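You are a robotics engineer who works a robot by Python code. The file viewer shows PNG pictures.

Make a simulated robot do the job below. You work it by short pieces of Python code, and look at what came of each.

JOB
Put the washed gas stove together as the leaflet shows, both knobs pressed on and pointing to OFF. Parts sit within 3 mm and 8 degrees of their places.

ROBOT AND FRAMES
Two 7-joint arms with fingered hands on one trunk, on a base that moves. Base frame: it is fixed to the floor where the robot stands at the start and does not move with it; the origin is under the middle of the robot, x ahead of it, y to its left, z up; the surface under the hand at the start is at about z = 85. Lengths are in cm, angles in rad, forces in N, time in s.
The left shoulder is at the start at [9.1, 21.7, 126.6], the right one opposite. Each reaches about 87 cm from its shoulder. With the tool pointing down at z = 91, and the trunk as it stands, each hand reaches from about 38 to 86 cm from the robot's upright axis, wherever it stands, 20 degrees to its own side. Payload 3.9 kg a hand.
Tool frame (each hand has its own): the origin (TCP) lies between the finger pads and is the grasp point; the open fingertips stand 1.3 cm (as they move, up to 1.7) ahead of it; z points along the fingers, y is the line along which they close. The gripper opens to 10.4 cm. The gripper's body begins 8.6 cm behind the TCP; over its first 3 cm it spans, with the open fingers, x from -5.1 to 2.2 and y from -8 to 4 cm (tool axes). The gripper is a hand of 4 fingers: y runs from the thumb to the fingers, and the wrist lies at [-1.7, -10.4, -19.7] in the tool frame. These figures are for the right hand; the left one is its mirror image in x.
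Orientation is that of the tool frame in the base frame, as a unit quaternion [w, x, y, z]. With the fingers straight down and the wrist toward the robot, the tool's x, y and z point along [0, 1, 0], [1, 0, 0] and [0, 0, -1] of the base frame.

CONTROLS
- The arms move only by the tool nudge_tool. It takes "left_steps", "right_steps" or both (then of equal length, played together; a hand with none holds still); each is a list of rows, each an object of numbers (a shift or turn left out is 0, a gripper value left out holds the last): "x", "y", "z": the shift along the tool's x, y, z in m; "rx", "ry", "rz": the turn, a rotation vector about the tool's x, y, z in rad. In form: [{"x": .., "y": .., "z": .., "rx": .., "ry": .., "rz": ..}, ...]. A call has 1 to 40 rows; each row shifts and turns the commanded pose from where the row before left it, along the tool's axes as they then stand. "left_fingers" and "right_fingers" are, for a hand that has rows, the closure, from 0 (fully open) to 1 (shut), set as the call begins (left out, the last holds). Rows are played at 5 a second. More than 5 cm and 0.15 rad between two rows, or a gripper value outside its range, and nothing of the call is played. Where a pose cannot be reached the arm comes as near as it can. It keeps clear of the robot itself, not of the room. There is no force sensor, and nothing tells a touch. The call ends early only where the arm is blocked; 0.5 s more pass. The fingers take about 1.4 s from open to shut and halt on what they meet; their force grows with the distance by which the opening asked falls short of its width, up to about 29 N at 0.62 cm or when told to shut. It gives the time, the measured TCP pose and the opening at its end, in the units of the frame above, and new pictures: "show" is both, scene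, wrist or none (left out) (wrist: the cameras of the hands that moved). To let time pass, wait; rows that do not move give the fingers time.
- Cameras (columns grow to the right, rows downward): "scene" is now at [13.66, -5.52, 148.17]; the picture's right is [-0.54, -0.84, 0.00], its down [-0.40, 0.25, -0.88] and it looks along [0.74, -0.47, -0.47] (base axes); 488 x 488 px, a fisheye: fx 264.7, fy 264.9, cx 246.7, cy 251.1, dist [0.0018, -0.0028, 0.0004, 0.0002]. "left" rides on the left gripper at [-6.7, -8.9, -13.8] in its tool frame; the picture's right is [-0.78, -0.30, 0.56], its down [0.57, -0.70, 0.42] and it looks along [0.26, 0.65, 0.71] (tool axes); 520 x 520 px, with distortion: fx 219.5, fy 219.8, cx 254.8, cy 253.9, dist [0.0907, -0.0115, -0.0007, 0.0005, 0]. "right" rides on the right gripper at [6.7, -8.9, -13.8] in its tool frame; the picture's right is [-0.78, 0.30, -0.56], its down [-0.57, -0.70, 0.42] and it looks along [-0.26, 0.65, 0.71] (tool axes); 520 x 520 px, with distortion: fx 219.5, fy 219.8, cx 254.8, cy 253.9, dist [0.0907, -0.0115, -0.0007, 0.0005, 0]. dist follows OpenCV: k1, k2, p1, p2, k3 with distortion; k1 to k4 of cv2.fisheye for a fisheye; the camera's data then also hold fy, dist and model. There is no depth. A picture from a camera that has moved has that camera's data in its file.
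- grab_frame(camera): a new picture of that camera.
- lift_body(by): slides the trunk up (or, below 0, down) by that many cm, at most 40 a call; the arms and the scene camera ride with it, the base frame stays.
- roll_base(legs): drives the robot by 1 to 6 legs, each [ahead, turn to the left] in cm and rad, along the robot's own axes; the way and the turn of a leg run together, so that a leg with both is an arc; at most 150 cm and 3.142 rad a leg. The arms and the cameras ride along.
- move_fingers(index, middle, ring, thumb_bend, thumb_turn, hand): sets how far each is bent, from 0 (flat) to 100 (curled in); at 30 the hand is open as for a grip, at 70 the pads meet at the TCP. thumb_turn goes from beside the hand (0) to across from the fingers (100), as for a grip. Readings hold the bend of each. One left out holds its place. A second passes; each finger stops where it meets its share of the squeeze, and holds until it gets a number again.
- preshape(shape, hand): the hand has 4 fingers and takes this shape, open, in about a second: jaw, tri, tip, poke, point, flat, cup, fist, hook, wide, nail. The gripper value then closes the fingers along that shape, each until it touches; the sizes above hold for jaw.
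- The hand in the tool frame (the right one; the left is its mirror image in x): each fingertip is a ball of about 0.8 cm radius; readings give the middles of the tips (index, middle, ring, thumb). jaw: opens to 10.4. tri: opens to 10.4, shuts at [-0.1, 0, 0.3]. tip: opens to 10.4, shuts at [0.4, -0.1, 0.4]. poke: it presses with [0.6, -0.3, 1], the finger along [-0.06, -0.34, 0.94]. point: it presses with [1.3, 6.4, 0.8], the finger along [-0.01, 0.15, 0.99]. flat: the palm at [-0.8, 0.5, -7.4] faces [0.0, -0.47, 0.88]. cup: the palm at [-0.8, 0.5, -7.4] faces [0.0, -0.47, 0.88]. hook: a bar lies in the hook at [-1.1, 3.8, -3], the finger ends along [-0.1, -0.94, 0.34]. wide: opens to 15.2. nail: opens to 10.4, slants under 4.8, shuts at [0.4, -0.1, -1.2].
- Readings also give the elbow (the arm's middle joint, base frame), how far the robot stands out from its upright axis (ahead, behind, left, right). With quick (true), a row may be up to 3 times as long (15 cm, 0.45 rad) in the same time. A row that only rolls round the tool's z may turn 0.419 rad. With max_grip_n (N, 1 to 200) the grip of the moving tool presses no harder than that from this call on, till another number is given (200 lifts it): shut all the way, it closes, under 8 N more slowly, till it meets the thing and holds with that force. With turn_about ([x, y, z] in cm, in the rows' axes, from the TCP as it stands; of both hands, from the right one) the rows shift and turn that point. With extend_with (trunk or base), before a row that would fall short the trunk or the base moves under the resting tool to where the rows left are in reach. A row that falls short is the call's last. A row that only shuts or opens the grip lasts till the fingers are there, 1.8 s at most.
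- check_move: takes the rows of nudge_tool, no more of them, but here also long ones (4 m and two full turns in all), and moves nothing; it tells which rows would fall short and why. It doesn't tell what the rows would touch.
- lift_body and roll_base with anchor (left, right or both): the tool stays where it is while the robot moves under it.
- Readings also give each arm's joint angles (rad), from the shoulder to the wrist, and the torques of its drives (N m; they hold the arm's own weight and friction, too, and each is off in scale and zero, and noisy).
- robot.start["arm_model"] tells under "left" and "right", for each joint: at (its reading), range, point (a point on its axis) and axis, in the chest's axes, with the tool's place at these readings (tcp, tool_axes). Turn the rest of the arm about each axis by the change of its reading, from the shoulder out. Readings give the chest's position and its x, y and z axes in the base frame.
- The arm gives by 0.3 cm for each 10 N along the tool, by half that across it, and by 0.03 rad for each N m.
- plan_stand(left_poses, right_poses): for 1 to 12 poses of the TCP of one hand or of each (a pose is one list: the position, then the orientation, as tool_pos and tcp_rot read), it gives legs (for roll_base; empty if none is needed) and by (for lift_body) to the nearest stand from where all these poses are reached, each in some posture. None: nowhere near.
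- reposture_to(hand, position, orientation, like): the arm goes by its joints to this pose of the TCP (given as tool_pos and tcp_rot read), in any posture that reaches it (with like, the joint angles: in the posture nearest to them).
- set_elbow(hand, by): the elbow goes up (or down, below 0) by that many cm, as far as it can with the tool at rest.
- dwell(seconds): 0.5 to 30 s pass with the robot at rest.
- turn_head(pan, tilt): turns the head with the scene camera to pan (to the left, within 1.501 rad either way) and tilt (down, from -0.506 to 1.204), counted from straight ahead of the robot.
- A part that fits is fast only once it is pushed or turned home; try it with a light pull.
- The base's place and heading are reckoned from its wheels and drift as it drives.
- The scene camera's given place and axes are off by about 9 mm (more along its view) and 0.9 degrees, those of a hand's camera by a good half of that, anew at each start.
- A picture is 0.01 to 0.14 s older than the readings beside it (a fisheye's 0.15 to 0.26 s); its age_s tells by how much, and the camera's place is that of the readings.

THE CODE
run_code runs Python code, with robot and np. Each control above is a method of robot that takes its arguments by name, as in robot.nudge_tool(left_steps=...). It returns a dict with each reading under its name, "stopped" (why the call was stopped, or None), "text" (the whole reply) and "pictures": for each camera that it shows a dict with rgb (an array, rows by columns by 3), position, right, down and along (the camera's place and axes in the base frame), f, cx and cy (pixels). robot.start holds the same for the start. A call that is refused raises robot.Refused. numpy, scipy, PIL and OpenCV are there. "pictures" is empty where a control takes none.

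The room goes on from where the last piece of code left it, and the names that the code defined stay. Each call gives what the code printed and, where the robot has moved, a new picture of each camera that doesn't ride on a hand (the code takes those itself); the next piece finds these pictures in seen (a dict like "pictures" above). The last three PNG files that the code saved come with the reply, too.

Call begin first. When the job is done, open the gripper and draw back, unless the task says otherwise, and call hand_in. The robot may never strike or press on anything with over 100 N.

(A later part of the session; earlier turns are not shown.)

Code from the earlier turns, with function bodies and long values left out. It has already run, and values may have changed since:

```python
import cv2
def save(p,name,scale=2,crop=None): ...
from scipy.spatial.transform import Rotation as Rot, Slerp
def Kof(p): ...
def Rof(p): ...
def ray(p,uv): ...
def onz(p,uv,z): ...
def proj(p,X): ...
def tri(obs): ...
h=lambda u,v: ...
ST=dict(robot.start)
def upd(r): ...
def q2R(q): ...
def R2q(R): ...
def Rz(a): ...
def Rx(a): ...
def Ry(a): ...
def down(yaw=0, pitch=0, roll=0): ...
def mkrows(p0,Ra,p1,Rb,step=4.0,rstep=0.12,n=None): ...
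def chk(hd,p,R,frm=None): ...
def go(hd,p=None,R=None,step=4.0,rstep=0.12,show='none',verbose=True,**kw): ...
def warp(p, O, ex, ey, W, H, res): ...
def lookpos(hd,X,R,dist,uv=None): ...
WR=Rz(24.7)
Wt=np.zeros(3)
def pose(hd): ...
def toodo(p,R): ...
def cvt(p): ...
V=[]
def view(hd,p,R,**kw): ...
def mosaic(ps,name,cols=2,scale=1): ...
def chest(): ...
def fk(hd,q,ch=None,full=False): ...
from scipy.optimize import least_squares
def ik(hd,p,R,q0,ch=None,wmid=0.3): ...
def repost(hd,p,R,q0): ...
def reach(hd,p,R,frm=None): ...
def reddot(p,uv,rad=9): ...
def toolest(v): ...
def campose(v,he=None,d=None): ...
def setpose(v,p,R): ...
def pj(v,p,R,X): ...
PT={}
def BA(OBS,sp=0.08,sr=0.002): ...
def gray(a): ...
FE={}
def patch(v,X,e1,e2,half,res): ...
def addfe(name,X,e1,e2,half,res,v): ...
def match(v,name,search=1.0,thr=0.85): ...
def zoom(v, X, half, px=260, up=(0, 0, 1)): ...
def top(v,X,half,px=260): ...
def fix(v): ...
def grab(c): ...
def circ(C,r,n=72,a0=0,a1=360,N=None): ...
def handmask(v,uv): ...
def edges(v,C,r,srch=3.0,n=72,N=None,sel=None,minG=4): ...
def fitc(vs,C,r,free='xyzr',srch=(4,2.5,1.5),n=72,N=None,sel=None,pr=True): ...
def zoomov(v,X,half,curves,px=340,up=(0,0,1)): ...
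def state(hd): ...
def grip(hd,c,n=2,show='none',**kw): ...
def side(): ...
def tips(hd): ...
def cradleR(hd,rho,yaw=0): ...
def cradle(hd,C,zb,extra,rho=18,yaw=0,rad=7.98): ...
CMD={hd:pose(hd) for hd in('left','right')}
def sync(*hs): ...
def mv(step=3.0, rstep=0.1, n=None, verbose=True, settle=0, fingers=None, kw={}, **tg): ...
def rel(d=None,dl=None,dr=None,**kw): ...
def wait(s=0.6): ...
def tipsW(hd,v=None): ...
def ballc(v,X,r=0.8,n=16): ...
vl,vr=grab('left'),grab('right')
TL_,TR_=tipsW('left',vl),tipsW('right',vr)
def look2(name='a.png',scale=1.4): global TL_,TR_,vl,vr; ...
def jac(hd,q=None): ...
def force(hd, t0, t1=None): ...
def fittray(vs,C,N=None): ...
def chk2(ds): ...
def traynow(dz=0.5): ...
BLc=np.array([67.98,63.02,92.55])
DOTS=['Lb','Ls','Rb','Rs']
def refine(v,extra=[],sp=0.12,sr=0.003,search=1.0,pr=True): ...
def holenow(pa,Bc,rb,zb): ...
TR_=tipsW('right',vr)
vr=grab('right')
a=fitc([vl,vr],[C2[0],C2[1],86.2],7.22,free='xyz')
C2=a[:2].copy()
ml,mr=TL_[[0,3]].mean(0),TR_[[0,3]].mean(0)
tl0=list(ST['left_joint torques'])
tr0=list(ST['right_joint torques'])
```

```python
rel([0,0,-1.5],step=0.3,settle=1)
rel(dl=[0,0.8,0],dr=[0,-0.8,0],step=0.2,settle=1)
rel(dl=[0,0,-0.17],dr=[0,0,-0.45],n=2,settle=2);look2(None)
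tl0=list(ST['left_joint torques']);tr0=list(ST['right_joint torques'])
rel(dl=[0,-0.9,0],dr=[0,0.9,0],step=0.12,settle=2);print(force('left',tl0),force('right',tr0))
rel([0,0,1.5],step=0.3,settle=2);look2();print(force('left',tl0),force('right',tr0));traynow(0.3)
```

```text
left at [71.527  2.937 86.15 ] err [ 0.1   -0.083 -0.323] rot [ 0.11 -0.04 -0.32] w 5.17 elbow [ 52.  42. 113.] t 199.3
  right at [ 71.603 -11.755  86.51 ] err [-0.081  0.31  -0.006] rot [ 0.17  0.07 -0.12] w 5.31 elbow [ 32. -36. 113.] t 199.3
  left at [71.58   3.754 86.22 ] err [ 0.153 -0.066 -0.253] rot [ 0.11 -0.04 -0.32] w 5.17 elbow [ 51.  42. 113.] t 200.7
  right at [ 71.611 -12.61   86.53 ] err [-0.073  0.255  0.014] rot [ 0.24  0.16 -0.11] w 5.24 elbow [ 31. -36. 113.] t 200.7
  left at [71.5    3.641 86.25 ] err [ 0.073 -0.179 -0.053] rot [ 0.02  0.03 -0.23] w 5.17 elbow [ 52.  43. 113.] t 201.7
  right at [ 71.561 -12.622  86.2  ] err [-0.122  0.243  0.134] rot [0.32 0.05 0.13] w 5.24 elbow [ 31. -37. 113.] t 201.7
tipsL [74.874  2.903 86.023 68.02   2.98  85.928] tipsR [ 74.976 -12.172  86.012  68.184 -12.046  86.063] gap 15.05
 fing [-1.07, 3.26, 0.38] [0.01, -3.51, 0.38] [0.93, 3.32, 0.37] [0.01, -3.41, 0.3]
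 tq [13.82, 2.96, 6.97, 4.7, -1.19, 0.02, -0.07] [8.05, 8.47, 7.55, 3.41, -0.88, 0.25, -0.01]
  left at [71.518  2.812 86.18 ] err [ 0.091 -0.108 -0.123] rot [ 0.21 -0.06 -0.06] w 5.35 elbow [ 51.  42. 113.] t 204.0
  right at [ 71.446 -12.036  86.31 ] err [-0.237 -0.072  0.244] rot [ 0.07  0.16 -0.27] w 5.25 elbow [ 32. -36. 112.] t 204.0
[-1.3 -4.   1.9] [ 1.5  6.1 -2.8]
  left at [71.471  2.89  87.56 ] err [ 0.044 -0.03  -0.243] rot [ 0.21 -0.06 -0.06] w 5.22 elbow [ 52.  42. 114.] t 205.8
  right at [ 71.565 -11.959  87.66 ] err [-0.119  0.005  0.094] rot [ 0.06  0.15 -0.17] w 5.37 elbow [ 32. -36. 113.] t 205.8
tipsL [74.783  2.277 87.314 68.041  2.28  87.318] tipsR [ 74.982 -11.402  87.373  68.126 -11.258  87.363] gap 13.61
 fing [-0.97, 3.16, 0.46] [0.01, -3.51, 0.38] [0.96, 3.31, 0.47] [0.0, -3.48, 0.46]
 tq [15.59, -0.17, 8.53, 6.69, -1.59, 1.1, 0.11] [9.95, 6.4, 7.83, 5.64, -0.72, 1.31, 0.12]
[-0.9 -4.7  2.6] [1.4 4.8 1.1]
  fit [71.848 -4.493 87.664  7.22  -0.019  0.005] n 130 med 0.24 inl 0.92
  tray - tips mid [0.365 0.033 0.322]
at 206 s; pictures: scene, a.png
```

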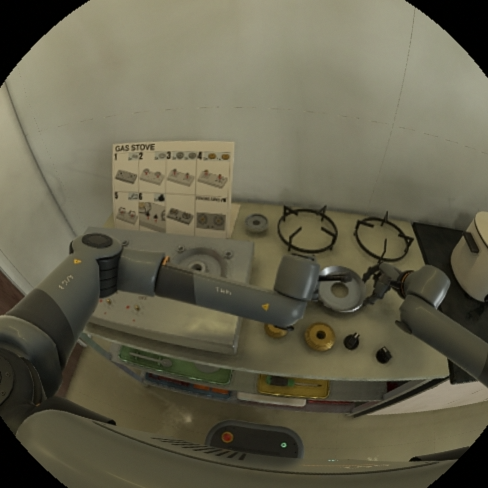

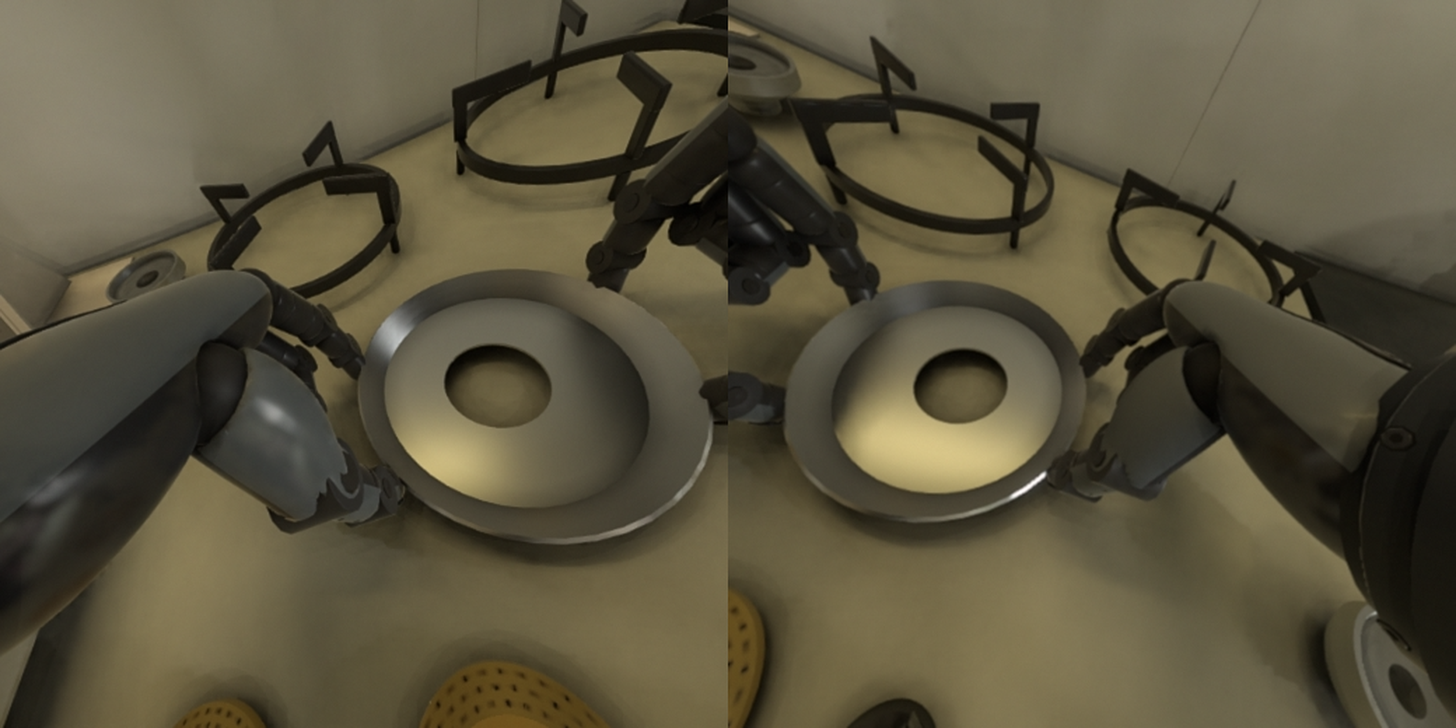

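```python
def robotW():
    x,y,hh_=ST['robot x, y, heading'];p=WR@np.array([x,y,0])+Wt
    return p[:2],np.degrees(hh_+np.arctan2(WR[1,0],WR[0,0]))
print(robotW())
if chk2([[0,0,10],[8,16,0],[10,0,0],[0,0,-4]]):
    rel(dl=[0,-0.1,0],dr=[0,0.1,0],n=1,verbose=False)
    rel([0,0,10],step=0.6,settle=1);look2(None);traynow(0.5)
    rel([8,16,0],step=0.6,settle=1);look2();pa=traynow(0.7)
```

```text
(array([18.153, 11.553]), np.float64(-0.05177674965156338))
every row is in reach
  left at [71.623  2.728 97.66 ] err [ 0.196 -0.092 -0.143] rot [ 0.27  0.02 -0.23] w 5.19 elbow [ 53.  43. 119.] t 210.4
  right at [ 71.635 -12.015  97.6  ] err [-0.049 -0.151  0.034] rot [ 0.07  0.12 -0.01] w 5.11 elbow [ 32. -38. 119.] t 210.4
tipsL [75.074  2.112 97.408 68.308  2.152 97.387] tipsR [ 75.012 -11.377  97.318  68.189 -11.353  97.554] gap 13.50
 fing [-1.02, 3.29, 0.39] [-0.01, -3.4, 0.33] [0.97, 3.28, 0.51] [-0.01, -3.47, 0.23]
 tq [16.36, 0.84, 8.99, 4.73, -1.7, 1.07, 0.28] [9.42, 7.04, 8.75, 4.16, -0.61, 1.26, 0.11]
  fit [72.014 -4.604 97.928  7.22  -0.043 -0.01 ] n 129 med 0.13 inl 0.91
  tray - tips mid [0.369 0.012 0.511]
  left at [79.55  18.493 97.69 ] err [ 0.123 -0.327 -0.113] rot [ 0.12 -0.05 -0.38] w 5.21 elbow [ 48.  53. 122.] t 217.1
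  right at [79.616  4.16  97.5  ] err [-0.068  0.024 -0.066] rot [0.39 0.14 0.15] w 5.19 elbow [ 45. -28. 112.] t 217.1
tipsL [83.087 17.901 97.501 76.265 17.996 97.509] tipsR [82.971  4.734 97.33  76.1    4.803 97.351] gap 13.18
 fing [-1.02, 3.29, 0.39] [0.03, -3.45, 0.28] [1.01, 3.3, 0.39] [0.02, -3.5, 0.33]
 tq [16.51, 3.08, 9.02, 4.03, -1.27, 1.03, 0.1] [14.05, 2.43, 8.58, 4.75, -1.06, 0.98, 0.13]
  fit [80.155 11.483 98.23   7.22  -0.055  0.018] n 100 med 0.36 inl 0.63
  tray - tips mid [0.549 0.124 0.808]
at 217 s; pictures: scene, a.png
```

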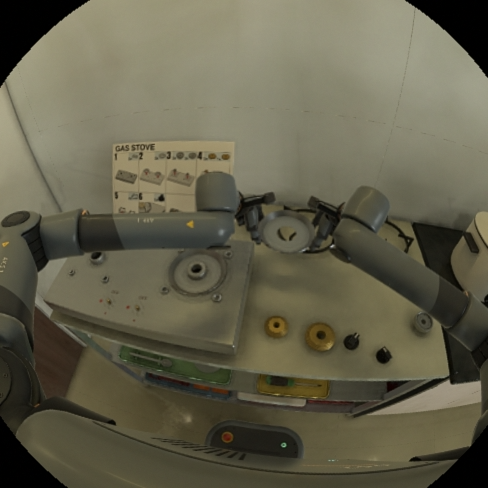

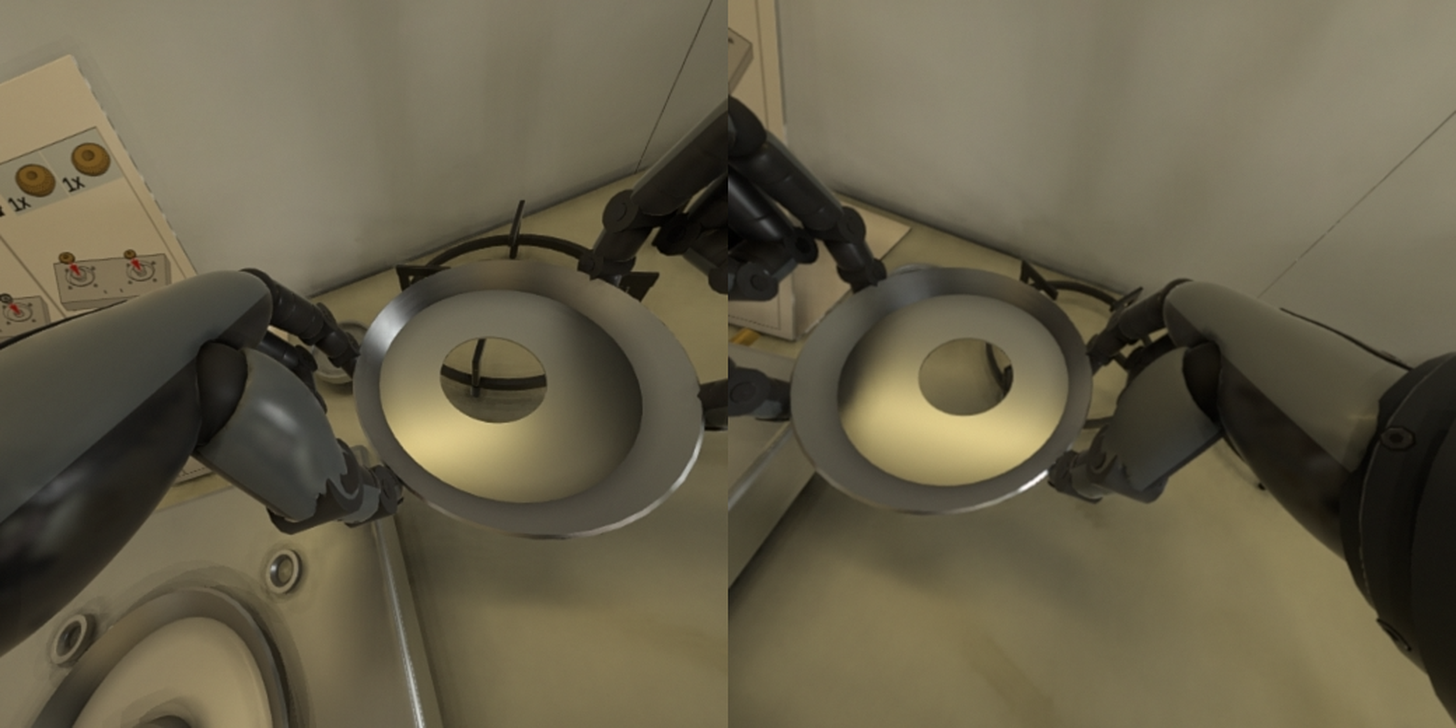

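```python
r=upd(robot.roll_base(legs=[[0,0.80]]));print(r['stopped'],robotW());wait(0.6);sync()
look2();pa=traynow(0.8)
for v in(vl,vr): refine(v,search=3,sp=1,sr=0.02)
```

```text
None (array([17.761, 11.592]), np.float64(46.185917317405874))
tipsL [58.559 62.981 97.328 53.714 58.177 97.467] tipsR [67.725 53.789 97.418 63.038 48.989 97.558] gap 9.19
 fing [-1.07, 3.28, 0.54] [0.03, -3.45, 0.28] [0.96, 3.19, 0.38] [0.01, -3.45, 0.2]
 tq [16.38, 4.06, 9.55, 3.58, -1.27, 0.64, 0.09] [14.11, 3.65, 8.75, 4.17, -1.13, 0.69, 0.01]
  fit [60.983 56.133 98.387  7.22  -0.052 -0.111] n 85 med 0.23 inl 0.84
  tray - tips mid [0.225 0.149 0.944]
  refine left 8 rms 0.62 [ 0.323 -0.31  -0.106  0.138 -0.155 -0.488]
  refine right 12 rms 0.09 [ 0.442 -0.247 -0.068 -0.112  0.023 -0.506]
at 228 s; pictures: scene, a.png
```

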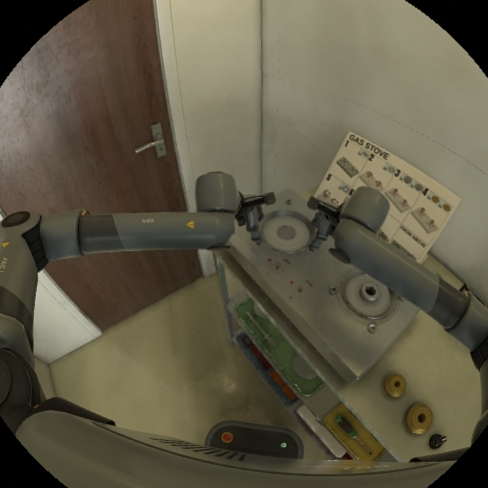

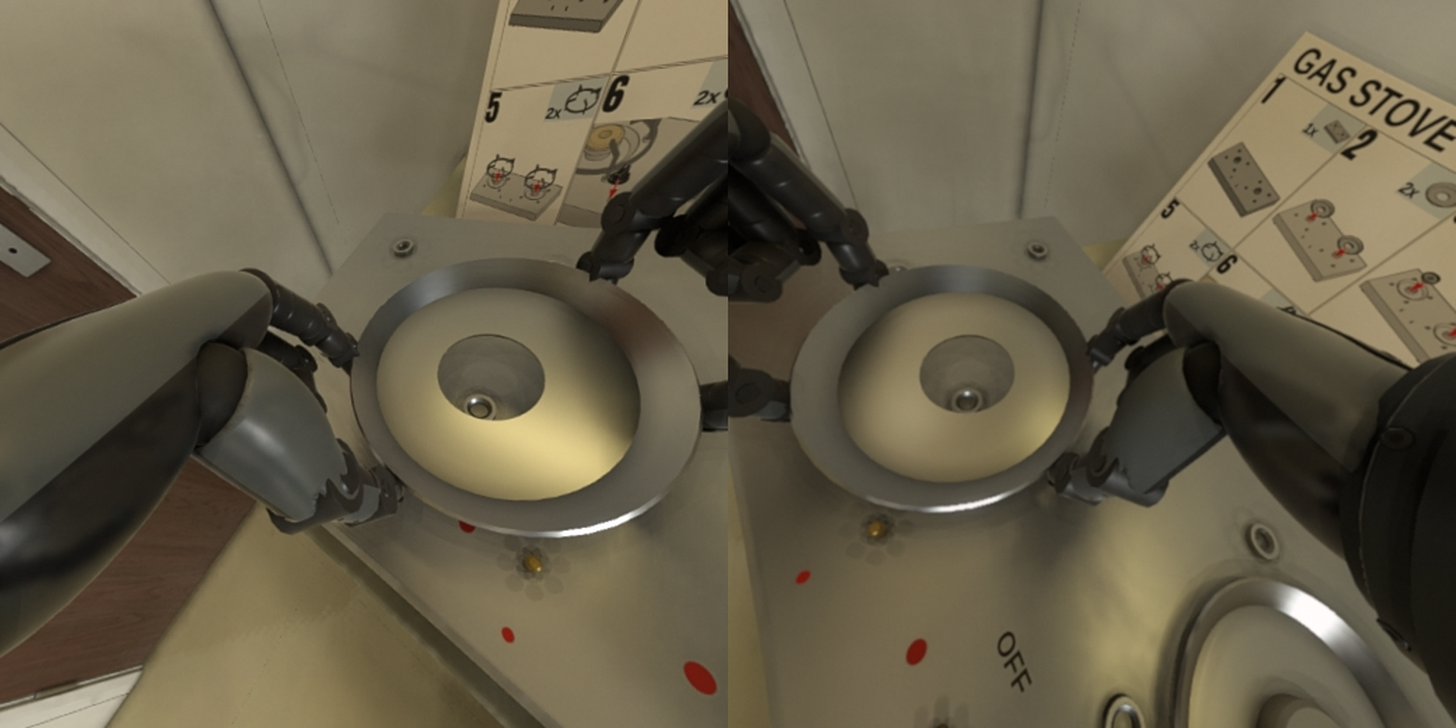

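```python
def reloc(vs):
    global WR,Wt
    P0=[campose(v) for v in vs];c0=np.mean([p[0] for p in P0],0);c1=np.mean([v['position'] for v in vs],0)
    yaw=np.mean([Rot.from_matrix(Rof(v)@p[1].T).as_rotvec()[2] for v,p in zip(vs,P0)]);D=Rz(np.degrees(yaw));dt=c1-D@c0;dt[2]=0
    WR=D@WR;Wt=D@Wt+dt
    for hd in CMD: CMD[hd]=(D@CMD[hd][0]+dt,D@CMD[hd][1])
    print('reloc',c1-c0,np.degrees(yaw))
reloc([vl,vr]);look2(None);refine(vl);refine(vr)
a=fitc([vl,vr],pa[:3]+[.4,-.3,0],7.22,free='xyzab',N=[pa[4],pa[5],1],srch=(6,3,1.5))
d=np.r_[BLc[:2]-a[:2],-0.7];print(d)
if chk2([d,[0,0,-3.3]]):
    rel(d,step=0.6,settle=2);look2();a[:3]+=d;a,hh,c=holenow(a,BLc,1.805,94.1)
```

```text
reloc [ 0.382 -0.278 -0.087] -0.4971683618794207
tipsL [59.05  62.671 97.328 54.163 57.91  97.467] tipsR [68.136 53.401 97.418 63.407 48.642 97.558] gap 9.27
 fing [-1.07, 3.28, 0.54] [0.03, -3.45, 0.28] [0.96, 3.19, 0.38] [0.01, -3.45, 0.2]
 tq [16.38, 4.06, 9.55, 3.58, -1.27, 0.64, 0.09] [14.11, 3.65, 8.75, 4.17, -1.13, 0.69, 0.01]
  refine left 7 rms 0.49 [ 0.027  0.     0.089 -0.008  0.12   0.01 ]
  refine right 12 rms 0.08 [ 0.087  0.043 -0.072 -0.086  0.025 -0.003]
  fit [61.631 56.126 98.362  7.22  -0.042 -0.058] n 121 med 0.31 inl 0.69
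[ 6.349  6.894 -0.7  ]
every row is in reach
  left at [62.297 67.915 96.9  ] err [-0.226  0.266 -0.01 ] rot [ 0. -0. -0.] w 5.3 elbow [ 15.  61. 121.] t 232.2
  right at [72.784 57.608 96.75 ] err [ 0.138  0.09  -0.27 ] rot [ 0.  0. -0.] w 5.35 elbow [ 64.  11. 113.] t 232.2
tipsL [65.078 69.892 96.708 60.304 65.006 96.737] tipsR [74.662 60.666 96.421 69.857 55.745 96.593] gap 9.24
 fing [-0.95, 3.31, 0.39] [0.03, -3.45, 0.28] [1.08, 3.35, 0.52] [0.06, -3.45, 0.29]
 tq [18.24, 5.88, 8.78, 3.25, -1.28, 0.64, 0.05] [16.9, 4.45, 8.6, 3.92, -1.21, 0.66, 0.07]
  refine left 2 rms 0.10 [-0.012 -0.019  0.022  0.03  -0.012 -0.043]
  refine right 4 rms 0.11 [-0.003 -0.022  0.002 -0.095 -0.04   0.024]
  fit [67.935 63.19  97.38   7.22  -0.054 -0.057] n 122 med 0.27 inl 0.83
  fit [67.938 63.185 96.445  5.87  -0.049 -0.061] n 142 med 0.28 inl 0.96
  fit [67.989 63.237 96.364  2.52 ] n 144 med 0.13 inl 0.95
  fit [67.839 62.819 94.1    1.805] n 76 med 0.26 inl 0.68
hole - collar [0.151 0.417 2.264]
at 232 s; pictures: scene, a.png, b.png
```

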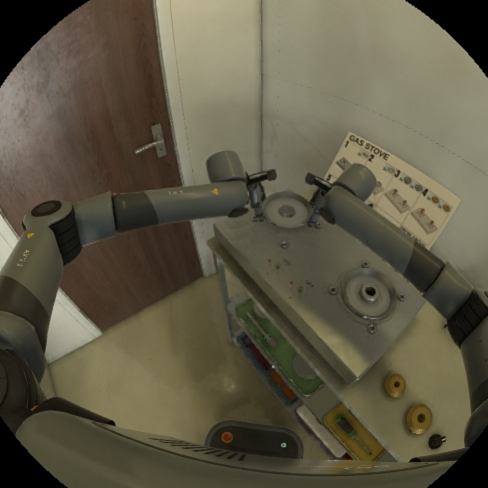

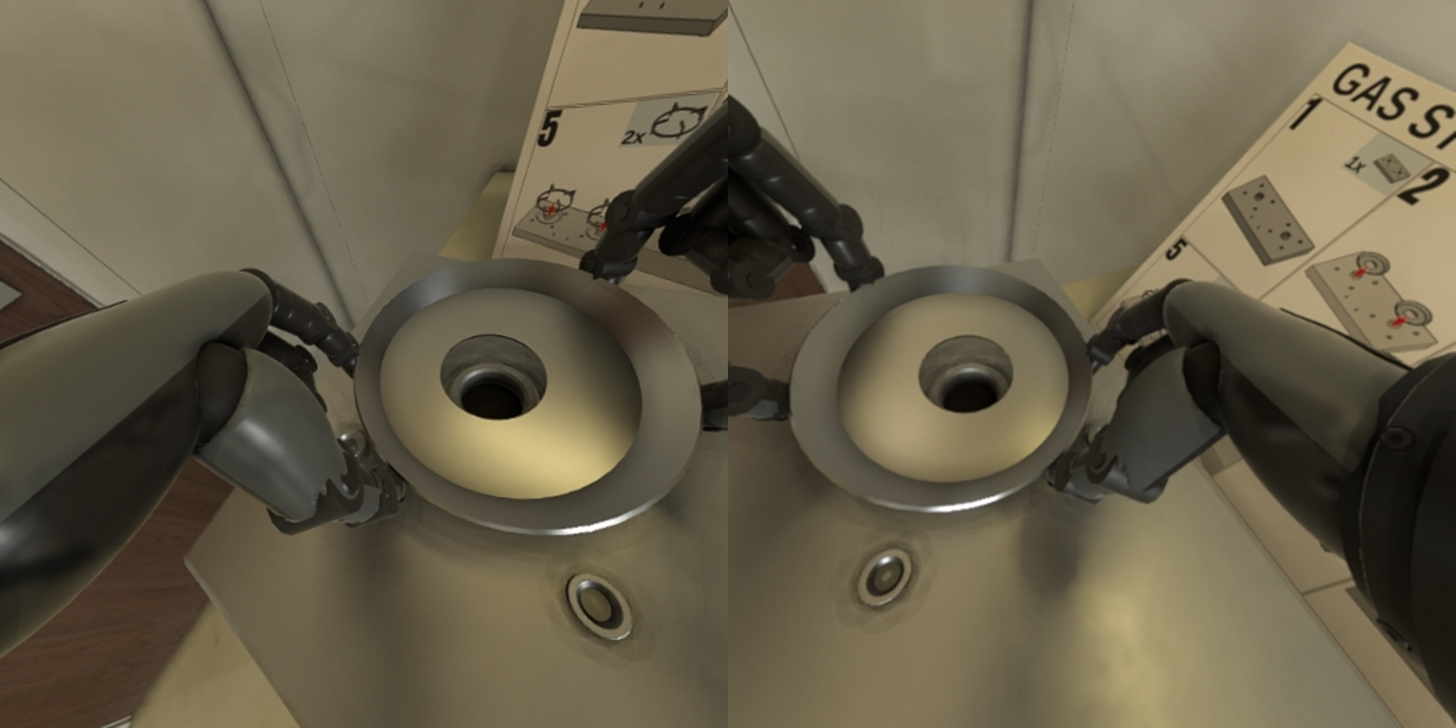

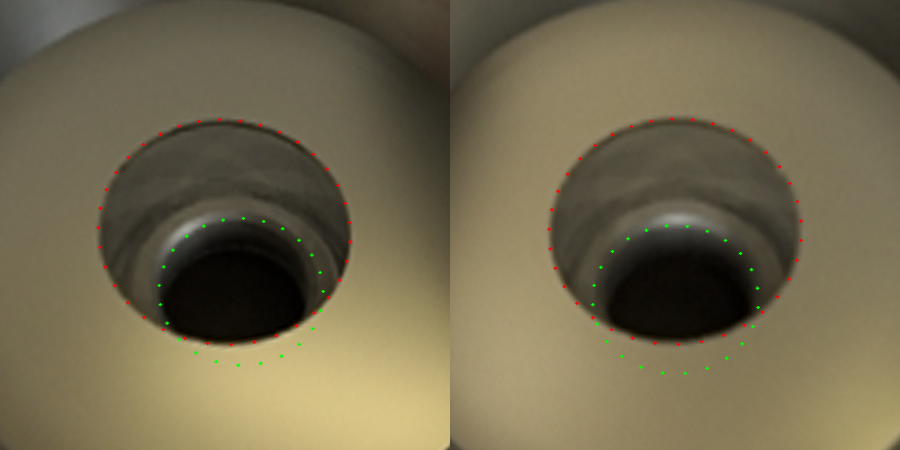

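```python
d=np.r_[BLc[:2]-hh[:2],-1.75]
rel(d,step=0.4,settle=2);look2();a[:3]+=d;a,hh,c=holenow(a,BLc,1.805,94.1)
```

```text
left at [62.198 67.476 95.3  ] err [-0.316  0.043  0.14 ] rot [-0.02  0.    0.1 ] w 5.26 elbow [ 16.  61. 120.] t 234.1
  right at [72.745 57.525 94.96 ] err [ 0.108  0.223 -0.31 ] rot [ 0.02 -0.02  0.16] w 5.35 elbow [ 64.  11. 112.] t 234.1
tipsL [64.992 69.484 95.074 60.225 64.591 95.103] tipsR [74.676 60.488 94.662 69.879 55.559 94.834] gap 9.01
 fing [-0.95, 3.31, 0.39] [0.03, -3.45, 0.28] [1.08, 3.35, 0.52] [0.06, -3.45, 0.29]
 tq [18.43, 5.23, 8.65, 3.66, -1.06, 0.79, 0.04] [17.37, 4.02, 8.52, 4.14, -1.11, 0.78, 0.1]
  refine left 2 rms 0.09 [-0.034 -0.011 -0.016  0.023  0.041 -0.025]
  refine right 4 rms 0.06 [ 0.003  0.001  0.001 -0.047 -0.032  0.021]
  fit [67.884 62.9   95.655  7.22  -0.05  -0.06 ] n 115 med 0.31 inl 0.83
  fit [67.857 62.877 94.698  5.87  -0.055 -0.07 ] n 132 med 0.29 inl 0.86
  fit [67.944 62.944 94.552  2.52 ] n 144 med 0.28 inl 0.85
  fit [67.979 63.028 94.1    1.805] n 118 med 0.27 inl 0.81
hole - collar [-0.035 -0.084  0.452]
at 234 s; pictures: scene, a.png, b.png
```

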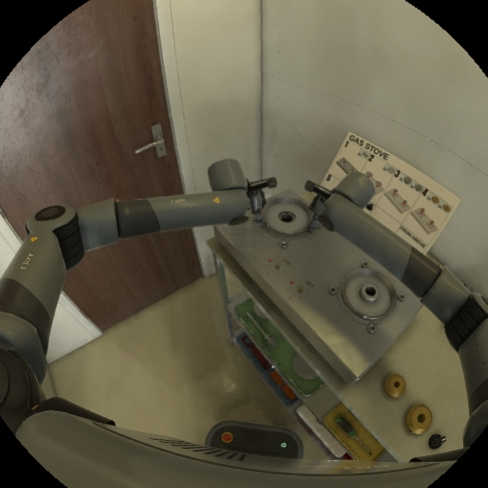

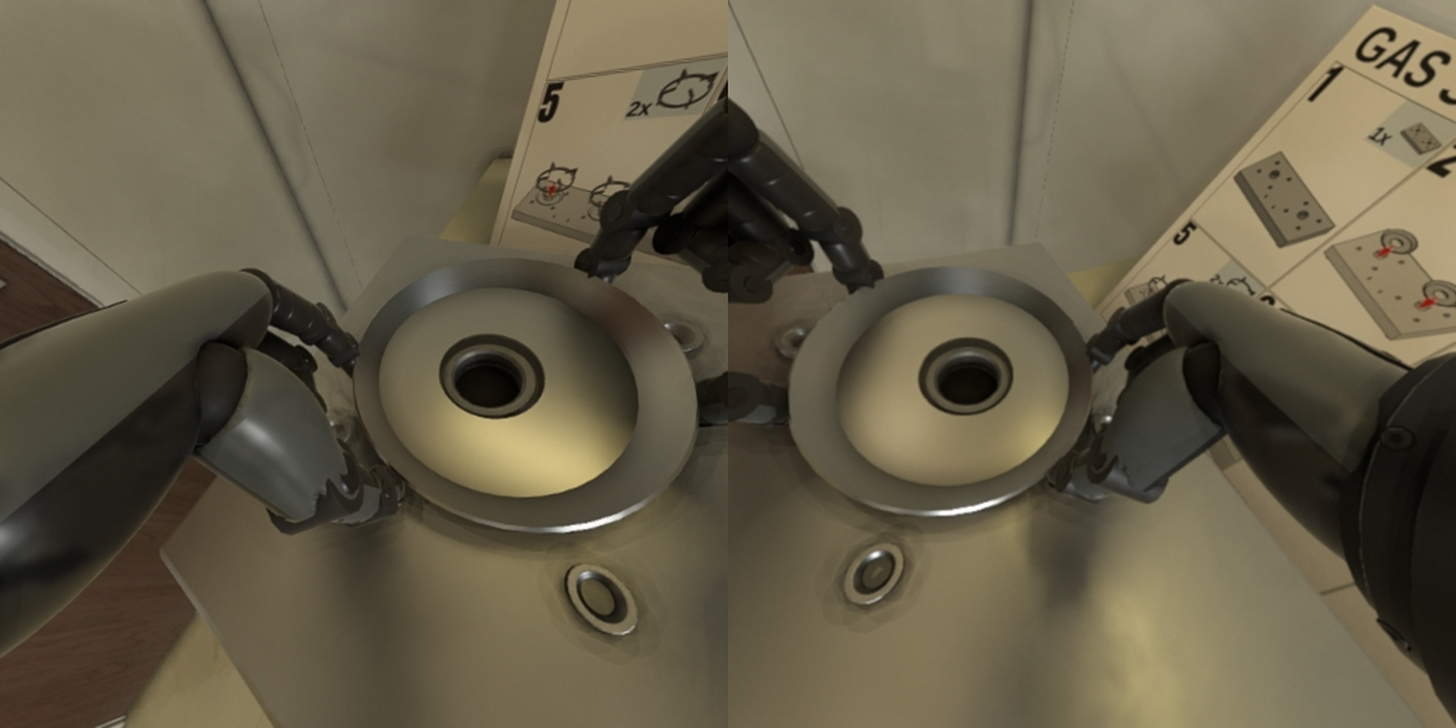

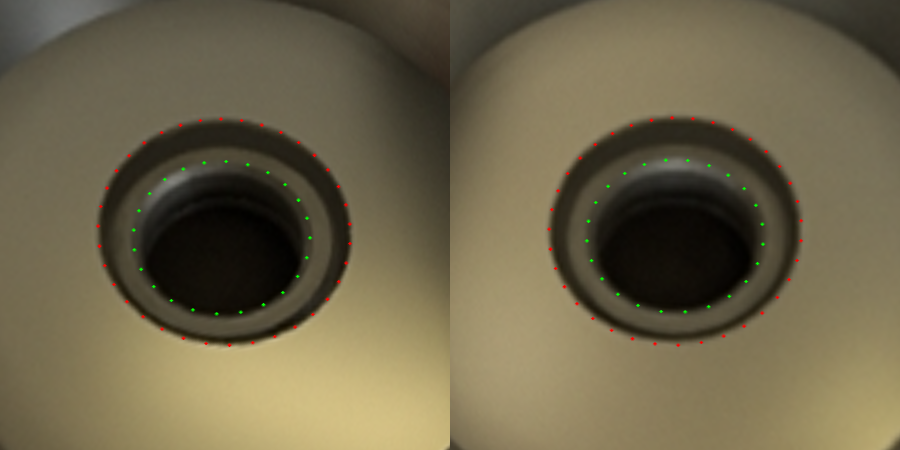

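```python
u=Rz(45.7)@np.array([0,1.,0])
rel(dl=[0.03,0.07,-1.45],dr=[0.03,0.07,-1.2],step=0.25,settle=2);look2(None)
rel(dl=u*0.6,dr=-u*0.6,step=0.06,settle=1)
rel(dl=u*0.7,dr=-u*0.7,step=0.15,settle=2);look2('b.png')
refine(vl);refine(vr);a=fitc([vl,vr],[68.0,63,93.75],7.22,free='xyzab',srch=(5,3,1.5))
```

```text
left at [62.228 67.555 93.79 ] err [-0.316  0.053  0.08 ] rot [-0.02  0.    0.1 ] w 5.21 elbow [ 16.  61. 119.] t 236.2
  right at [72.72 57.58 93.59] err [ 0.053  0.208 -0.48 ] rot [ 0.02 -0.02  0.16] w 5.19 elbow [ 64.  11. 112.] t 236.2
tipsL [65.084 69.613 93.609 60.315 64.722 93.637] tipsR [74.648 60.433 93.465 69.838 55.552 93.574] gap 9.17
 fing [-0.95, 3.31, 0.39] [0.03, -3.45, 0.28] [1.05, 3.33, 0.45] [0.06, -3.45, 0.29]
 tq [18.41, 4.4, 8.38, 3.85, -1.18, 0.8, 0.01] [17.59, 3.59, 8.5, 4.19, -1.05, 0.77, 0.08]
  left at [62.055 67.916 93.93 ] err [-0.059 -0.006  0.22 ] rot [ 0. -0. -0.] w 5.16 elbow [ 16.  61. 119.] t 238.6
  right at [73.204 57.041 93.92 ] err [ 0.107  0.087 -0.15 ] rot [ 0.11 -0.03 -0.02] w 5.26 elbow [ 64.  11. 112.] t 238.6
  left at [61.336 68.612 93.8  ] err [-0.277  0.202  0.09 ] rot [ 0. -0. -0.] w 5.15 elbow [ 15.  61. 120.] t 240.2
  right at [73.72  56.648 93.86 ] err [ 0.123  0.184 -0.21 ] rot [ 0.  0. -0.] w 5.26 elbow [ 64.  10. 112.] t 240.2
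tipsL [64.029 70.474 93.603 59.366 65.716 93.637] tipsR [75.58  59.309 93.746 70.838 54.596 93.768] gap 11.14
 fing [-0.94, 3.14, 0.39] [0.03, -3.45, 0.28] [1.0, 3.17, 0.34] [0.06, -3.45, 0.29]
 tq [18.08, 4.72, 8.41, 2.88, -1.24, 0.66, 0.02] [16.59, 4.21, 8.46, 3.43, -1.13, 0.49, 0.04]
  refine left 3 rms 0.11 [-0.017 -0.013  0.014  0.107 -0.008 -0.076]
  refine right 3 rms 0.06 [-0.021  0.014  0.033 -0.067 -0.033  0.046]
  fit [67.926 62.918 93.73   7.22   0.    -0.002] n 114 med 0.28 inl 0.88
at 240 s; pictures: scene, b.png
```

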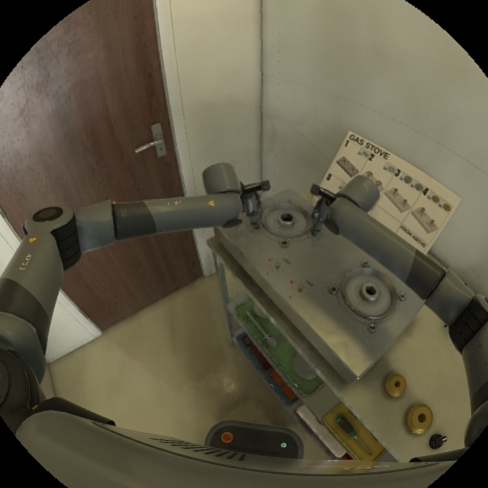

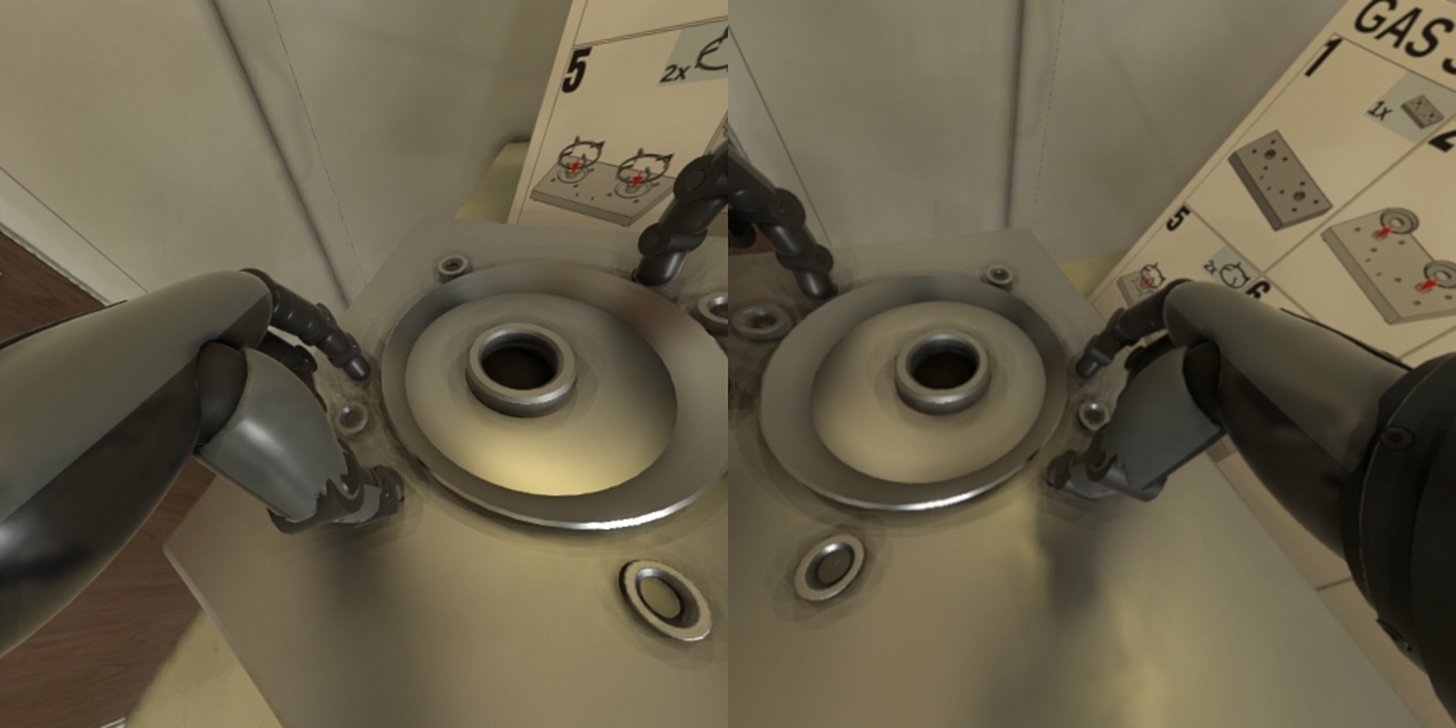

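```python
f_=Rz(45.7)@np.array([1.,0,0])
rel(dl=u*1+[0,0,8],dr=-u*1+[0,0,8],step=2)
mv(left=(CMD['left'][0]-f_*14+u*8+[0,0,3],down(45.7)),right=(CMD['right'][0]-f_*14-u*8+[0,0,3],down(45.7)))
r=upd(robot.roll_base(legs=[[0,-0.797]]));print(r['stopped'],robotW());wait(0.6);sync()
upd(robot.preshape(shape='tri',hand='right'));upd(robot.preshape(shape='tri',hand='left'))
mv(right=([64,16,104],down(15)),left=([70,46,104],down(0)),settle=2)
look2()
for v in(vl,vr): refine(v,search=3,sp=1,sr=0.02)
state('left');state('right')
```

```text
left at [ 60.612  69.077 101.73 ] err [-0.285 -0.032  0.02 ] rot [ 0. -0. -0.] w 5.15 elbow [ 14.  62. 123.] t 241.7
  right at [ 74.452  55.848 101.9  ] err [ 0.14   0.082 -0.17 ] rot [ 0.11 -0.03 -0.02] w 5.26 elbow [ 66.  10. 115.] t 241.7
  left at [ 45.183  64.597 104.97 ] err [-0.212 -0.079  0.26 ] rot [-0.25 -0.07  0.26] w 5.13 elbow [  2.  62. 129.] t 244.0
  right at [ 70.313  40.567 105.01 ] err [ 0.052  0.409 -0.06 ] rot [-0.02 -0.11  0.11] w 5.27 elbow [ 68.  -2. 119.] t 244.0
None (array([17.809, 11.684]), np.float64(-0.8927197886094808))
  right at [ 64.13   16.003 103.73 ] err [ 0.13   0.003 -0.27 ] rot [0.   0.   0.12] w 10.29 elbow [ 50. -22. 114.] t 252.6
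  left at [ 70.186  45.85  104.07 ] err [ 0.186 -0.15   0.07 ] rot [-0.22 -0.13 -0.45] w 9.69 elbow [ 29.  61. 134.] t 252.6
tipsL [ 76.156  44.584 103.754  64.245  45.831 103.93 ] tipsR [ 69.247  18.69  103.453  58.305  14.603 103.725] gap 28.56
 fing [-1.13, 5.92, 0.32] [0.03, -6.0, 0.12] [1.21, 5.71, 0.32] [0.12, -5.92, 0.05]
 tq [9.16, 7.16, 7.46, 0.31, -1.04, 0.4, 0.03] [12.15, 1.72, 8.27, 2.77, -1.32, 0.15, 0.04]
  refine left 19 rms 11.11 [-0.501  0.562 -0.226  0.001 -0.201  0.504]
  refine right 18 rms 0.09 [ 0.02   0.226  0.067 -0.007  0.144  0.846]
left [ 70.186  45.85  104.07 ] yaw -0.5 z [ 0.002 -0.004 -1.   ] w 9.69 bend [30.0, 30.0, 95.0, 35.0, 98.0] 
  tips [[-1.13, 5.92, 0.32], [1.09, 6.01, 0.4], [3.08, -0.7, -5.41], [0.03, -6.0, 0.12]] 
  q [1.044, 1.913, -1.342, 2.323, 1.014, -0.703, 1.044] elbow [ 29.135  61.32  134.36 ] chest z 125.01
right [ 64.13   16.003 103.73 ] yaw 15.1 z [ 0.  0. -1.] w 10.29 bend [31.0, 30.0, 95.0, 34.0, 98.0] 
  tips [[1.21, 5.71, 0.32], [-1.06, 6.0, 0.39], [-2.98, -0.72, -5.43], [0.12, -5.92, 0.05]] 
  q [0.974, 0.639, -1.121, 2.258, 0.559, -1.644, 1.319] elbow [ 50.277 -21.963 113.91 ] chest z 125.01
at 254 s; pictures: scene, a.png
```

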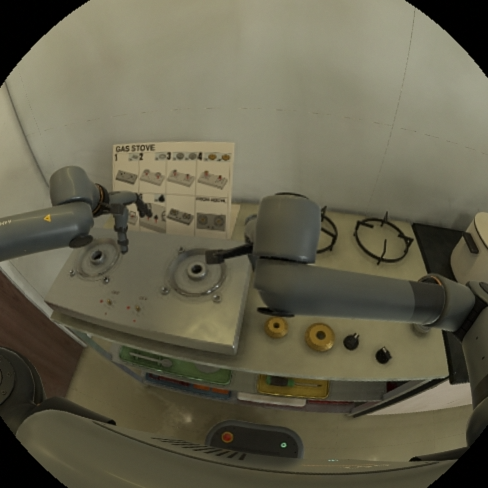

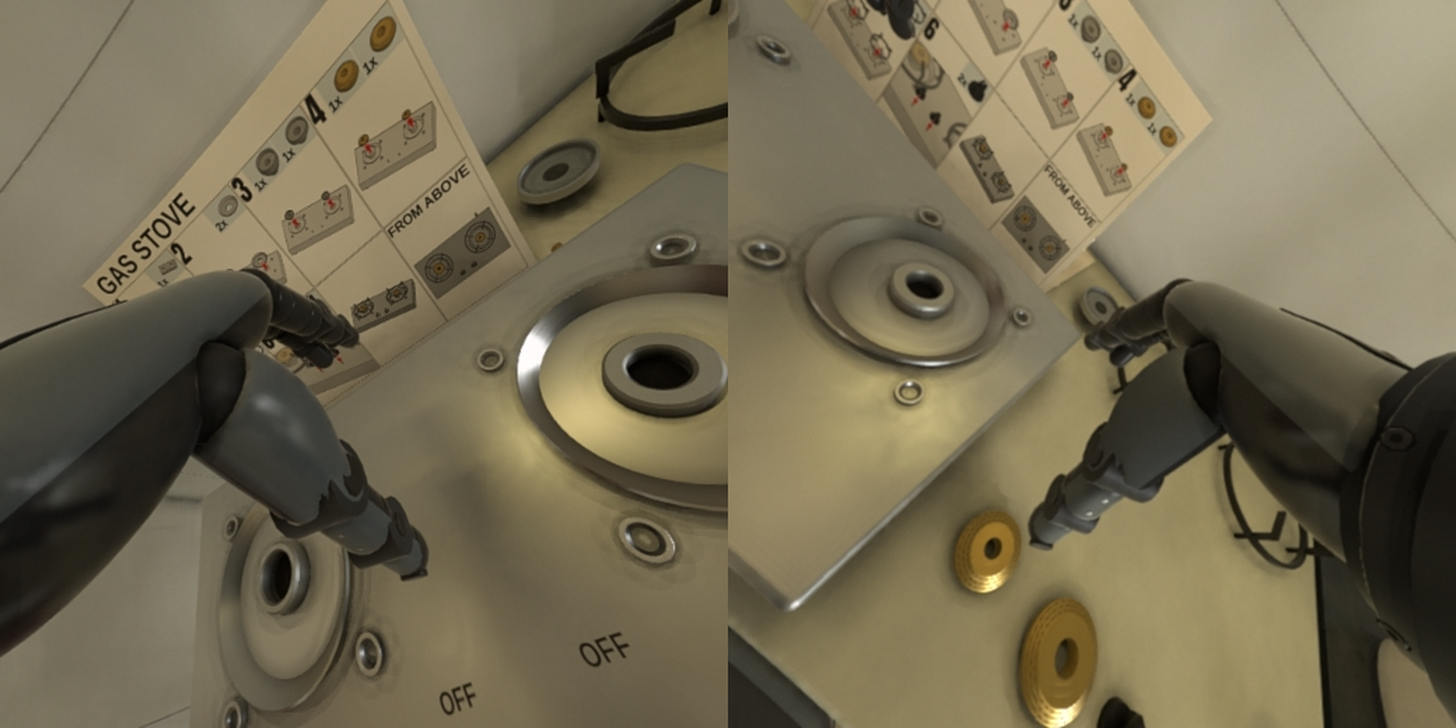

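```python
def refine(v,extra=[],sp=0.12,sr=0.003,search=1.0,pr=True):
    p0,Ra=campose(v);setpose(v,p0,Ra);x=np.zeros(6)
    for it in range(2):
        ob=[]
        for k in FE:
            m=match(v,k,search if it==0 else 0.7,0.88)
            if m: ob.append((PT[k],m[0],0.3))
        for k in DOTS:
            c=(PT[k]-v['position'])@Rof(v)
            if c[2]>3 and np.hypot(c[0],c[1])/c[2]<1.6:
                uv=proj(v,PT[k])
                if 12<min(uv) and max(uv)<507:
                    u2=reddot(v,uv,11)
                    if u2 is not None and np.linalg.norm(u2-uv)<5: ob.append((PT[k],u2,0.4))
        ob+=extra
        if not ob:
            if pr: print('  refine: no marks')
            return v
        X=np.array([o[0] for o in ob]);U=np.array([o[1] for o in ob]);s=np.array([o[2] for o in ob])
        def f(x):
            e=(pj(v,p0+x[:3],cv2.Rodrigues(x[3:])[0]@Ra,X)-U)/s[:,None]
            e=e/(1+(e**2).sum(1,keepdims=True)/9)**0.35
            return np.r_[e.ravel(),x[:3]/sp,x[3:]/sr]
        x=least_squares(f,x).x
        setpose(v,p0+x[:3],cv2.Rodrigues(x[3:])[0]@Ra)
    e=np.linalg.norm(pj(v,v['position'],Rof(v),X)-U,axis=1)
    if pr: print('  refine',v['cam'],len(ob),'med %.2f max %.2f'%(np.median(e),e.max()),x*[1,1,1,57.3,57.3,57.3])
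    return v
for v in(vl,vr): refine(v,search=2,sp=1,sr=0.02)
reloc([vl,vr]);look2(None);refine(vl);refine(vr);print(robotW())
vs=[vl,V[9],V[8],V[1],V[11]]
b1h=fitc(vs,[92.53,20.82,88.0],1.1,srch=(3,2,1));b1r=fitc(vs,[92.53,20.82,88.45],3.65,srch=(2,1.5,1),sel=lambda v,X,uv:((X-b1h[:3])@(b1h[:3]-v['position']))>-15)
ims=[zoomov(v,b1h[:3]-[0,0,1],5,[circ(b1h[:3],b1h[3],16),circ(b1r[:3],b1r[3],36),circ(b1r[:3]-[0,0,1.2],b1r[3],36),circ([b1r[0],b1r[1],85.05],1.5,24)],260) for v in vs[:4]]
vs=[V[11],V[13],V[14],V[6]]
b2h=fitc(vs,[63.3,-28.22,87.9],0.7,srch=(3,2,1));b2r=fitc(vs,[63.3,-28.22,88.4],2.9,srch=(2,1.5,1),sel=lambda v,X,uv:((X-b2h[:3])@(b2h[:3]-v['position']))>-15)
ims+=[zoomov(v,b2h[:3]-[0,0,1],5,[circ(b2h[:3],b2h[3],16),circ(b2r[:3],b2r[3],36),circ(b2r[:3]-[0,0,1.2],b2r[3],36),circ([b2r[0],b2r[1],85.05],1.1,24)],260) for v in vs[:4]]
mosaic(ims,'a.png',cols=4,scale=1.3)
v=V[11];print('wall foot',onz(v,[(170,57),(215,98),(300,180)],85.05))
```

```text
refine left 18 med 0.06 max 0.24 [-0.465  0.434 -0.155  0.082 -0.075  0.681]
  refine right 18 med 0.08 max 0.24 [ 0.02   0.226  0.067 -0.007  0.145  0.846]
reloc [-0.222  0.33  -0.044] 0.7634138482181666
tipsL [ 75.733  45.171 103.755  63.805  46.258 103.93 ] tipsR [ 69.173  19.178 103.452  58.286  14.945 103.725] gap 28.65
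 fing [-1.13, 5.92, 0.32] [0.03, -6.0, 0.12] [1.21, 5.71, 0.32] [0.12, -5.92, 0.05]
 tq [9.16, 7.16, 7.46, 0.31, -1.04, 0.4, 0.03] [12.15, 1.72, 8.27, 2.77, -1.32, 0.15, 0.04]
  refine left 18 med 0.07 max 0.22 [-0.067  0.038 -0.109  0.094  0.016 -0.062]
  refine right 18 med 0.11 max 0.23 [ 0.035 -0.015 -0.    -0.002  0.047  0.028]
(array([17.829, 11.496]), np.float64(-0.01471438136514747))
  fit [92.852 20.789 87.772  1.147] n 360 med 0.20 inl 0.91
  fit [92.562 20.716 88.715  3.159] n 122 med 0.20 inl 0.95
  fit [ 63.167 -28.115  87.765   0.764] n 243 med 0.25 inl 0.95
  fit [ 63.279 -28.176  88.197   2.917] n 99 med 0.17 inl 0.93
wall foot [[104.858  26.282  85.05 ]
 [106.022  16.512  85.05 ]
 [106.149  -9.007  85.05 ]]
at 257 s; pictures: a.png
```

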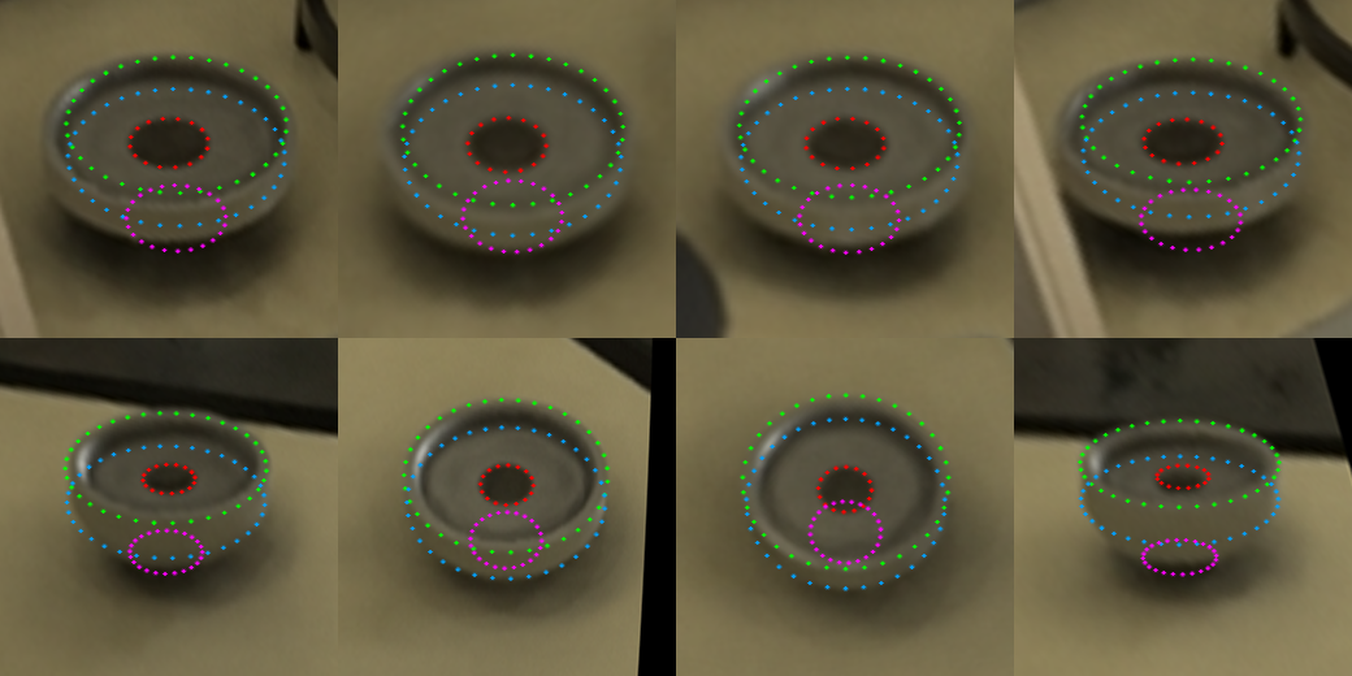

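```python
B1=np.array([92.85,20.79,87.77]);B2=np.array([63.2,-28.13,87.77])
Rw=down(25,10);pw=np.array([80,-3,99.])
print(reach('right',pw,Rw,frm=[([70,0,104],down(15))]))
Rl=down(-10)
print(reach('left',[92.85,20.8,88],Rl,frm=[([80,24,104],Rl),([92.85,20.8,98],Rl)]))
mv(right=([70,0,104],down(15)));mv(right=(pw,Rw))
mv(left=([80,24,104],Rl));mv(left=([92.3,20.5,96],Rl),step=2,settle=2)
look2();state('left')
```

```text
True
True
  right at [ 70.197  -0.005 103.99 ] err [ 0.197 -0.005 -0.01 ] rot [ 0.05  0.1  -0.1 ] w 10.29 elbow [ 42. -34. 118.] t 261.1
  right at [80.034 -2.915 98.86 ] err [ 0.034  0.085 -0.14 ] rot [-0.22 -0.08 -0.14] w 10.29 elbow [ 42. -33. 116.] t 262.9
  left at [ 80.01   24.122 103.79 ] err [ 0.01   0.122 -0.21 ] rot [0.3  0.2  0.09] w 9.69 elbow [ 47.  54. 127.] t 265.6
  left at [92.239 20.174 95.98 ] err [-0.061 -0.326 -0.02 ] rot [0.32 0.04 0.09] w 9.69 elbow [ 54.  43. 122.] t 268.2
tipsL [97.942 17.998 95.583 86.4   21.189 95.818] tipsR [84.715  0.585 99.508 74.734 -5.238 97.778] gap 21.92
 fing [-1.13, 5.92, 0.32] [0.03, -6.0, 0.12] [1.21, 5.71, 0.32] [0.12, -5.92, 0.05]
 tq [19.55, 6.13, 7.72, 2.08, -1.24, 0.64, 0.03] [12.89, 5.87, 9.38, 2.27, -1.14, 0.56, 0.06]
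left [92.239 20.174 95.98 ] yaw -9.9 z [-0.001  0.006 -1.   ] w 9.69 bend [30.0, 30.0, 95.0, 35.0, 98.0] 
  tips [[-1.13, 5.92, 0.32], [1.09, 6.01, 0.4], [3.08, -0.7, -5.41], [0.03, -6.0, 0.12]] 
  q [1.314, 0.695, -1.449, 1.288, 1.002, -0.843, 0.942] elbow [ 53.571  43.404 122.02 ] chest z 124.54
at 270 s; pictures: scene, a.png
```

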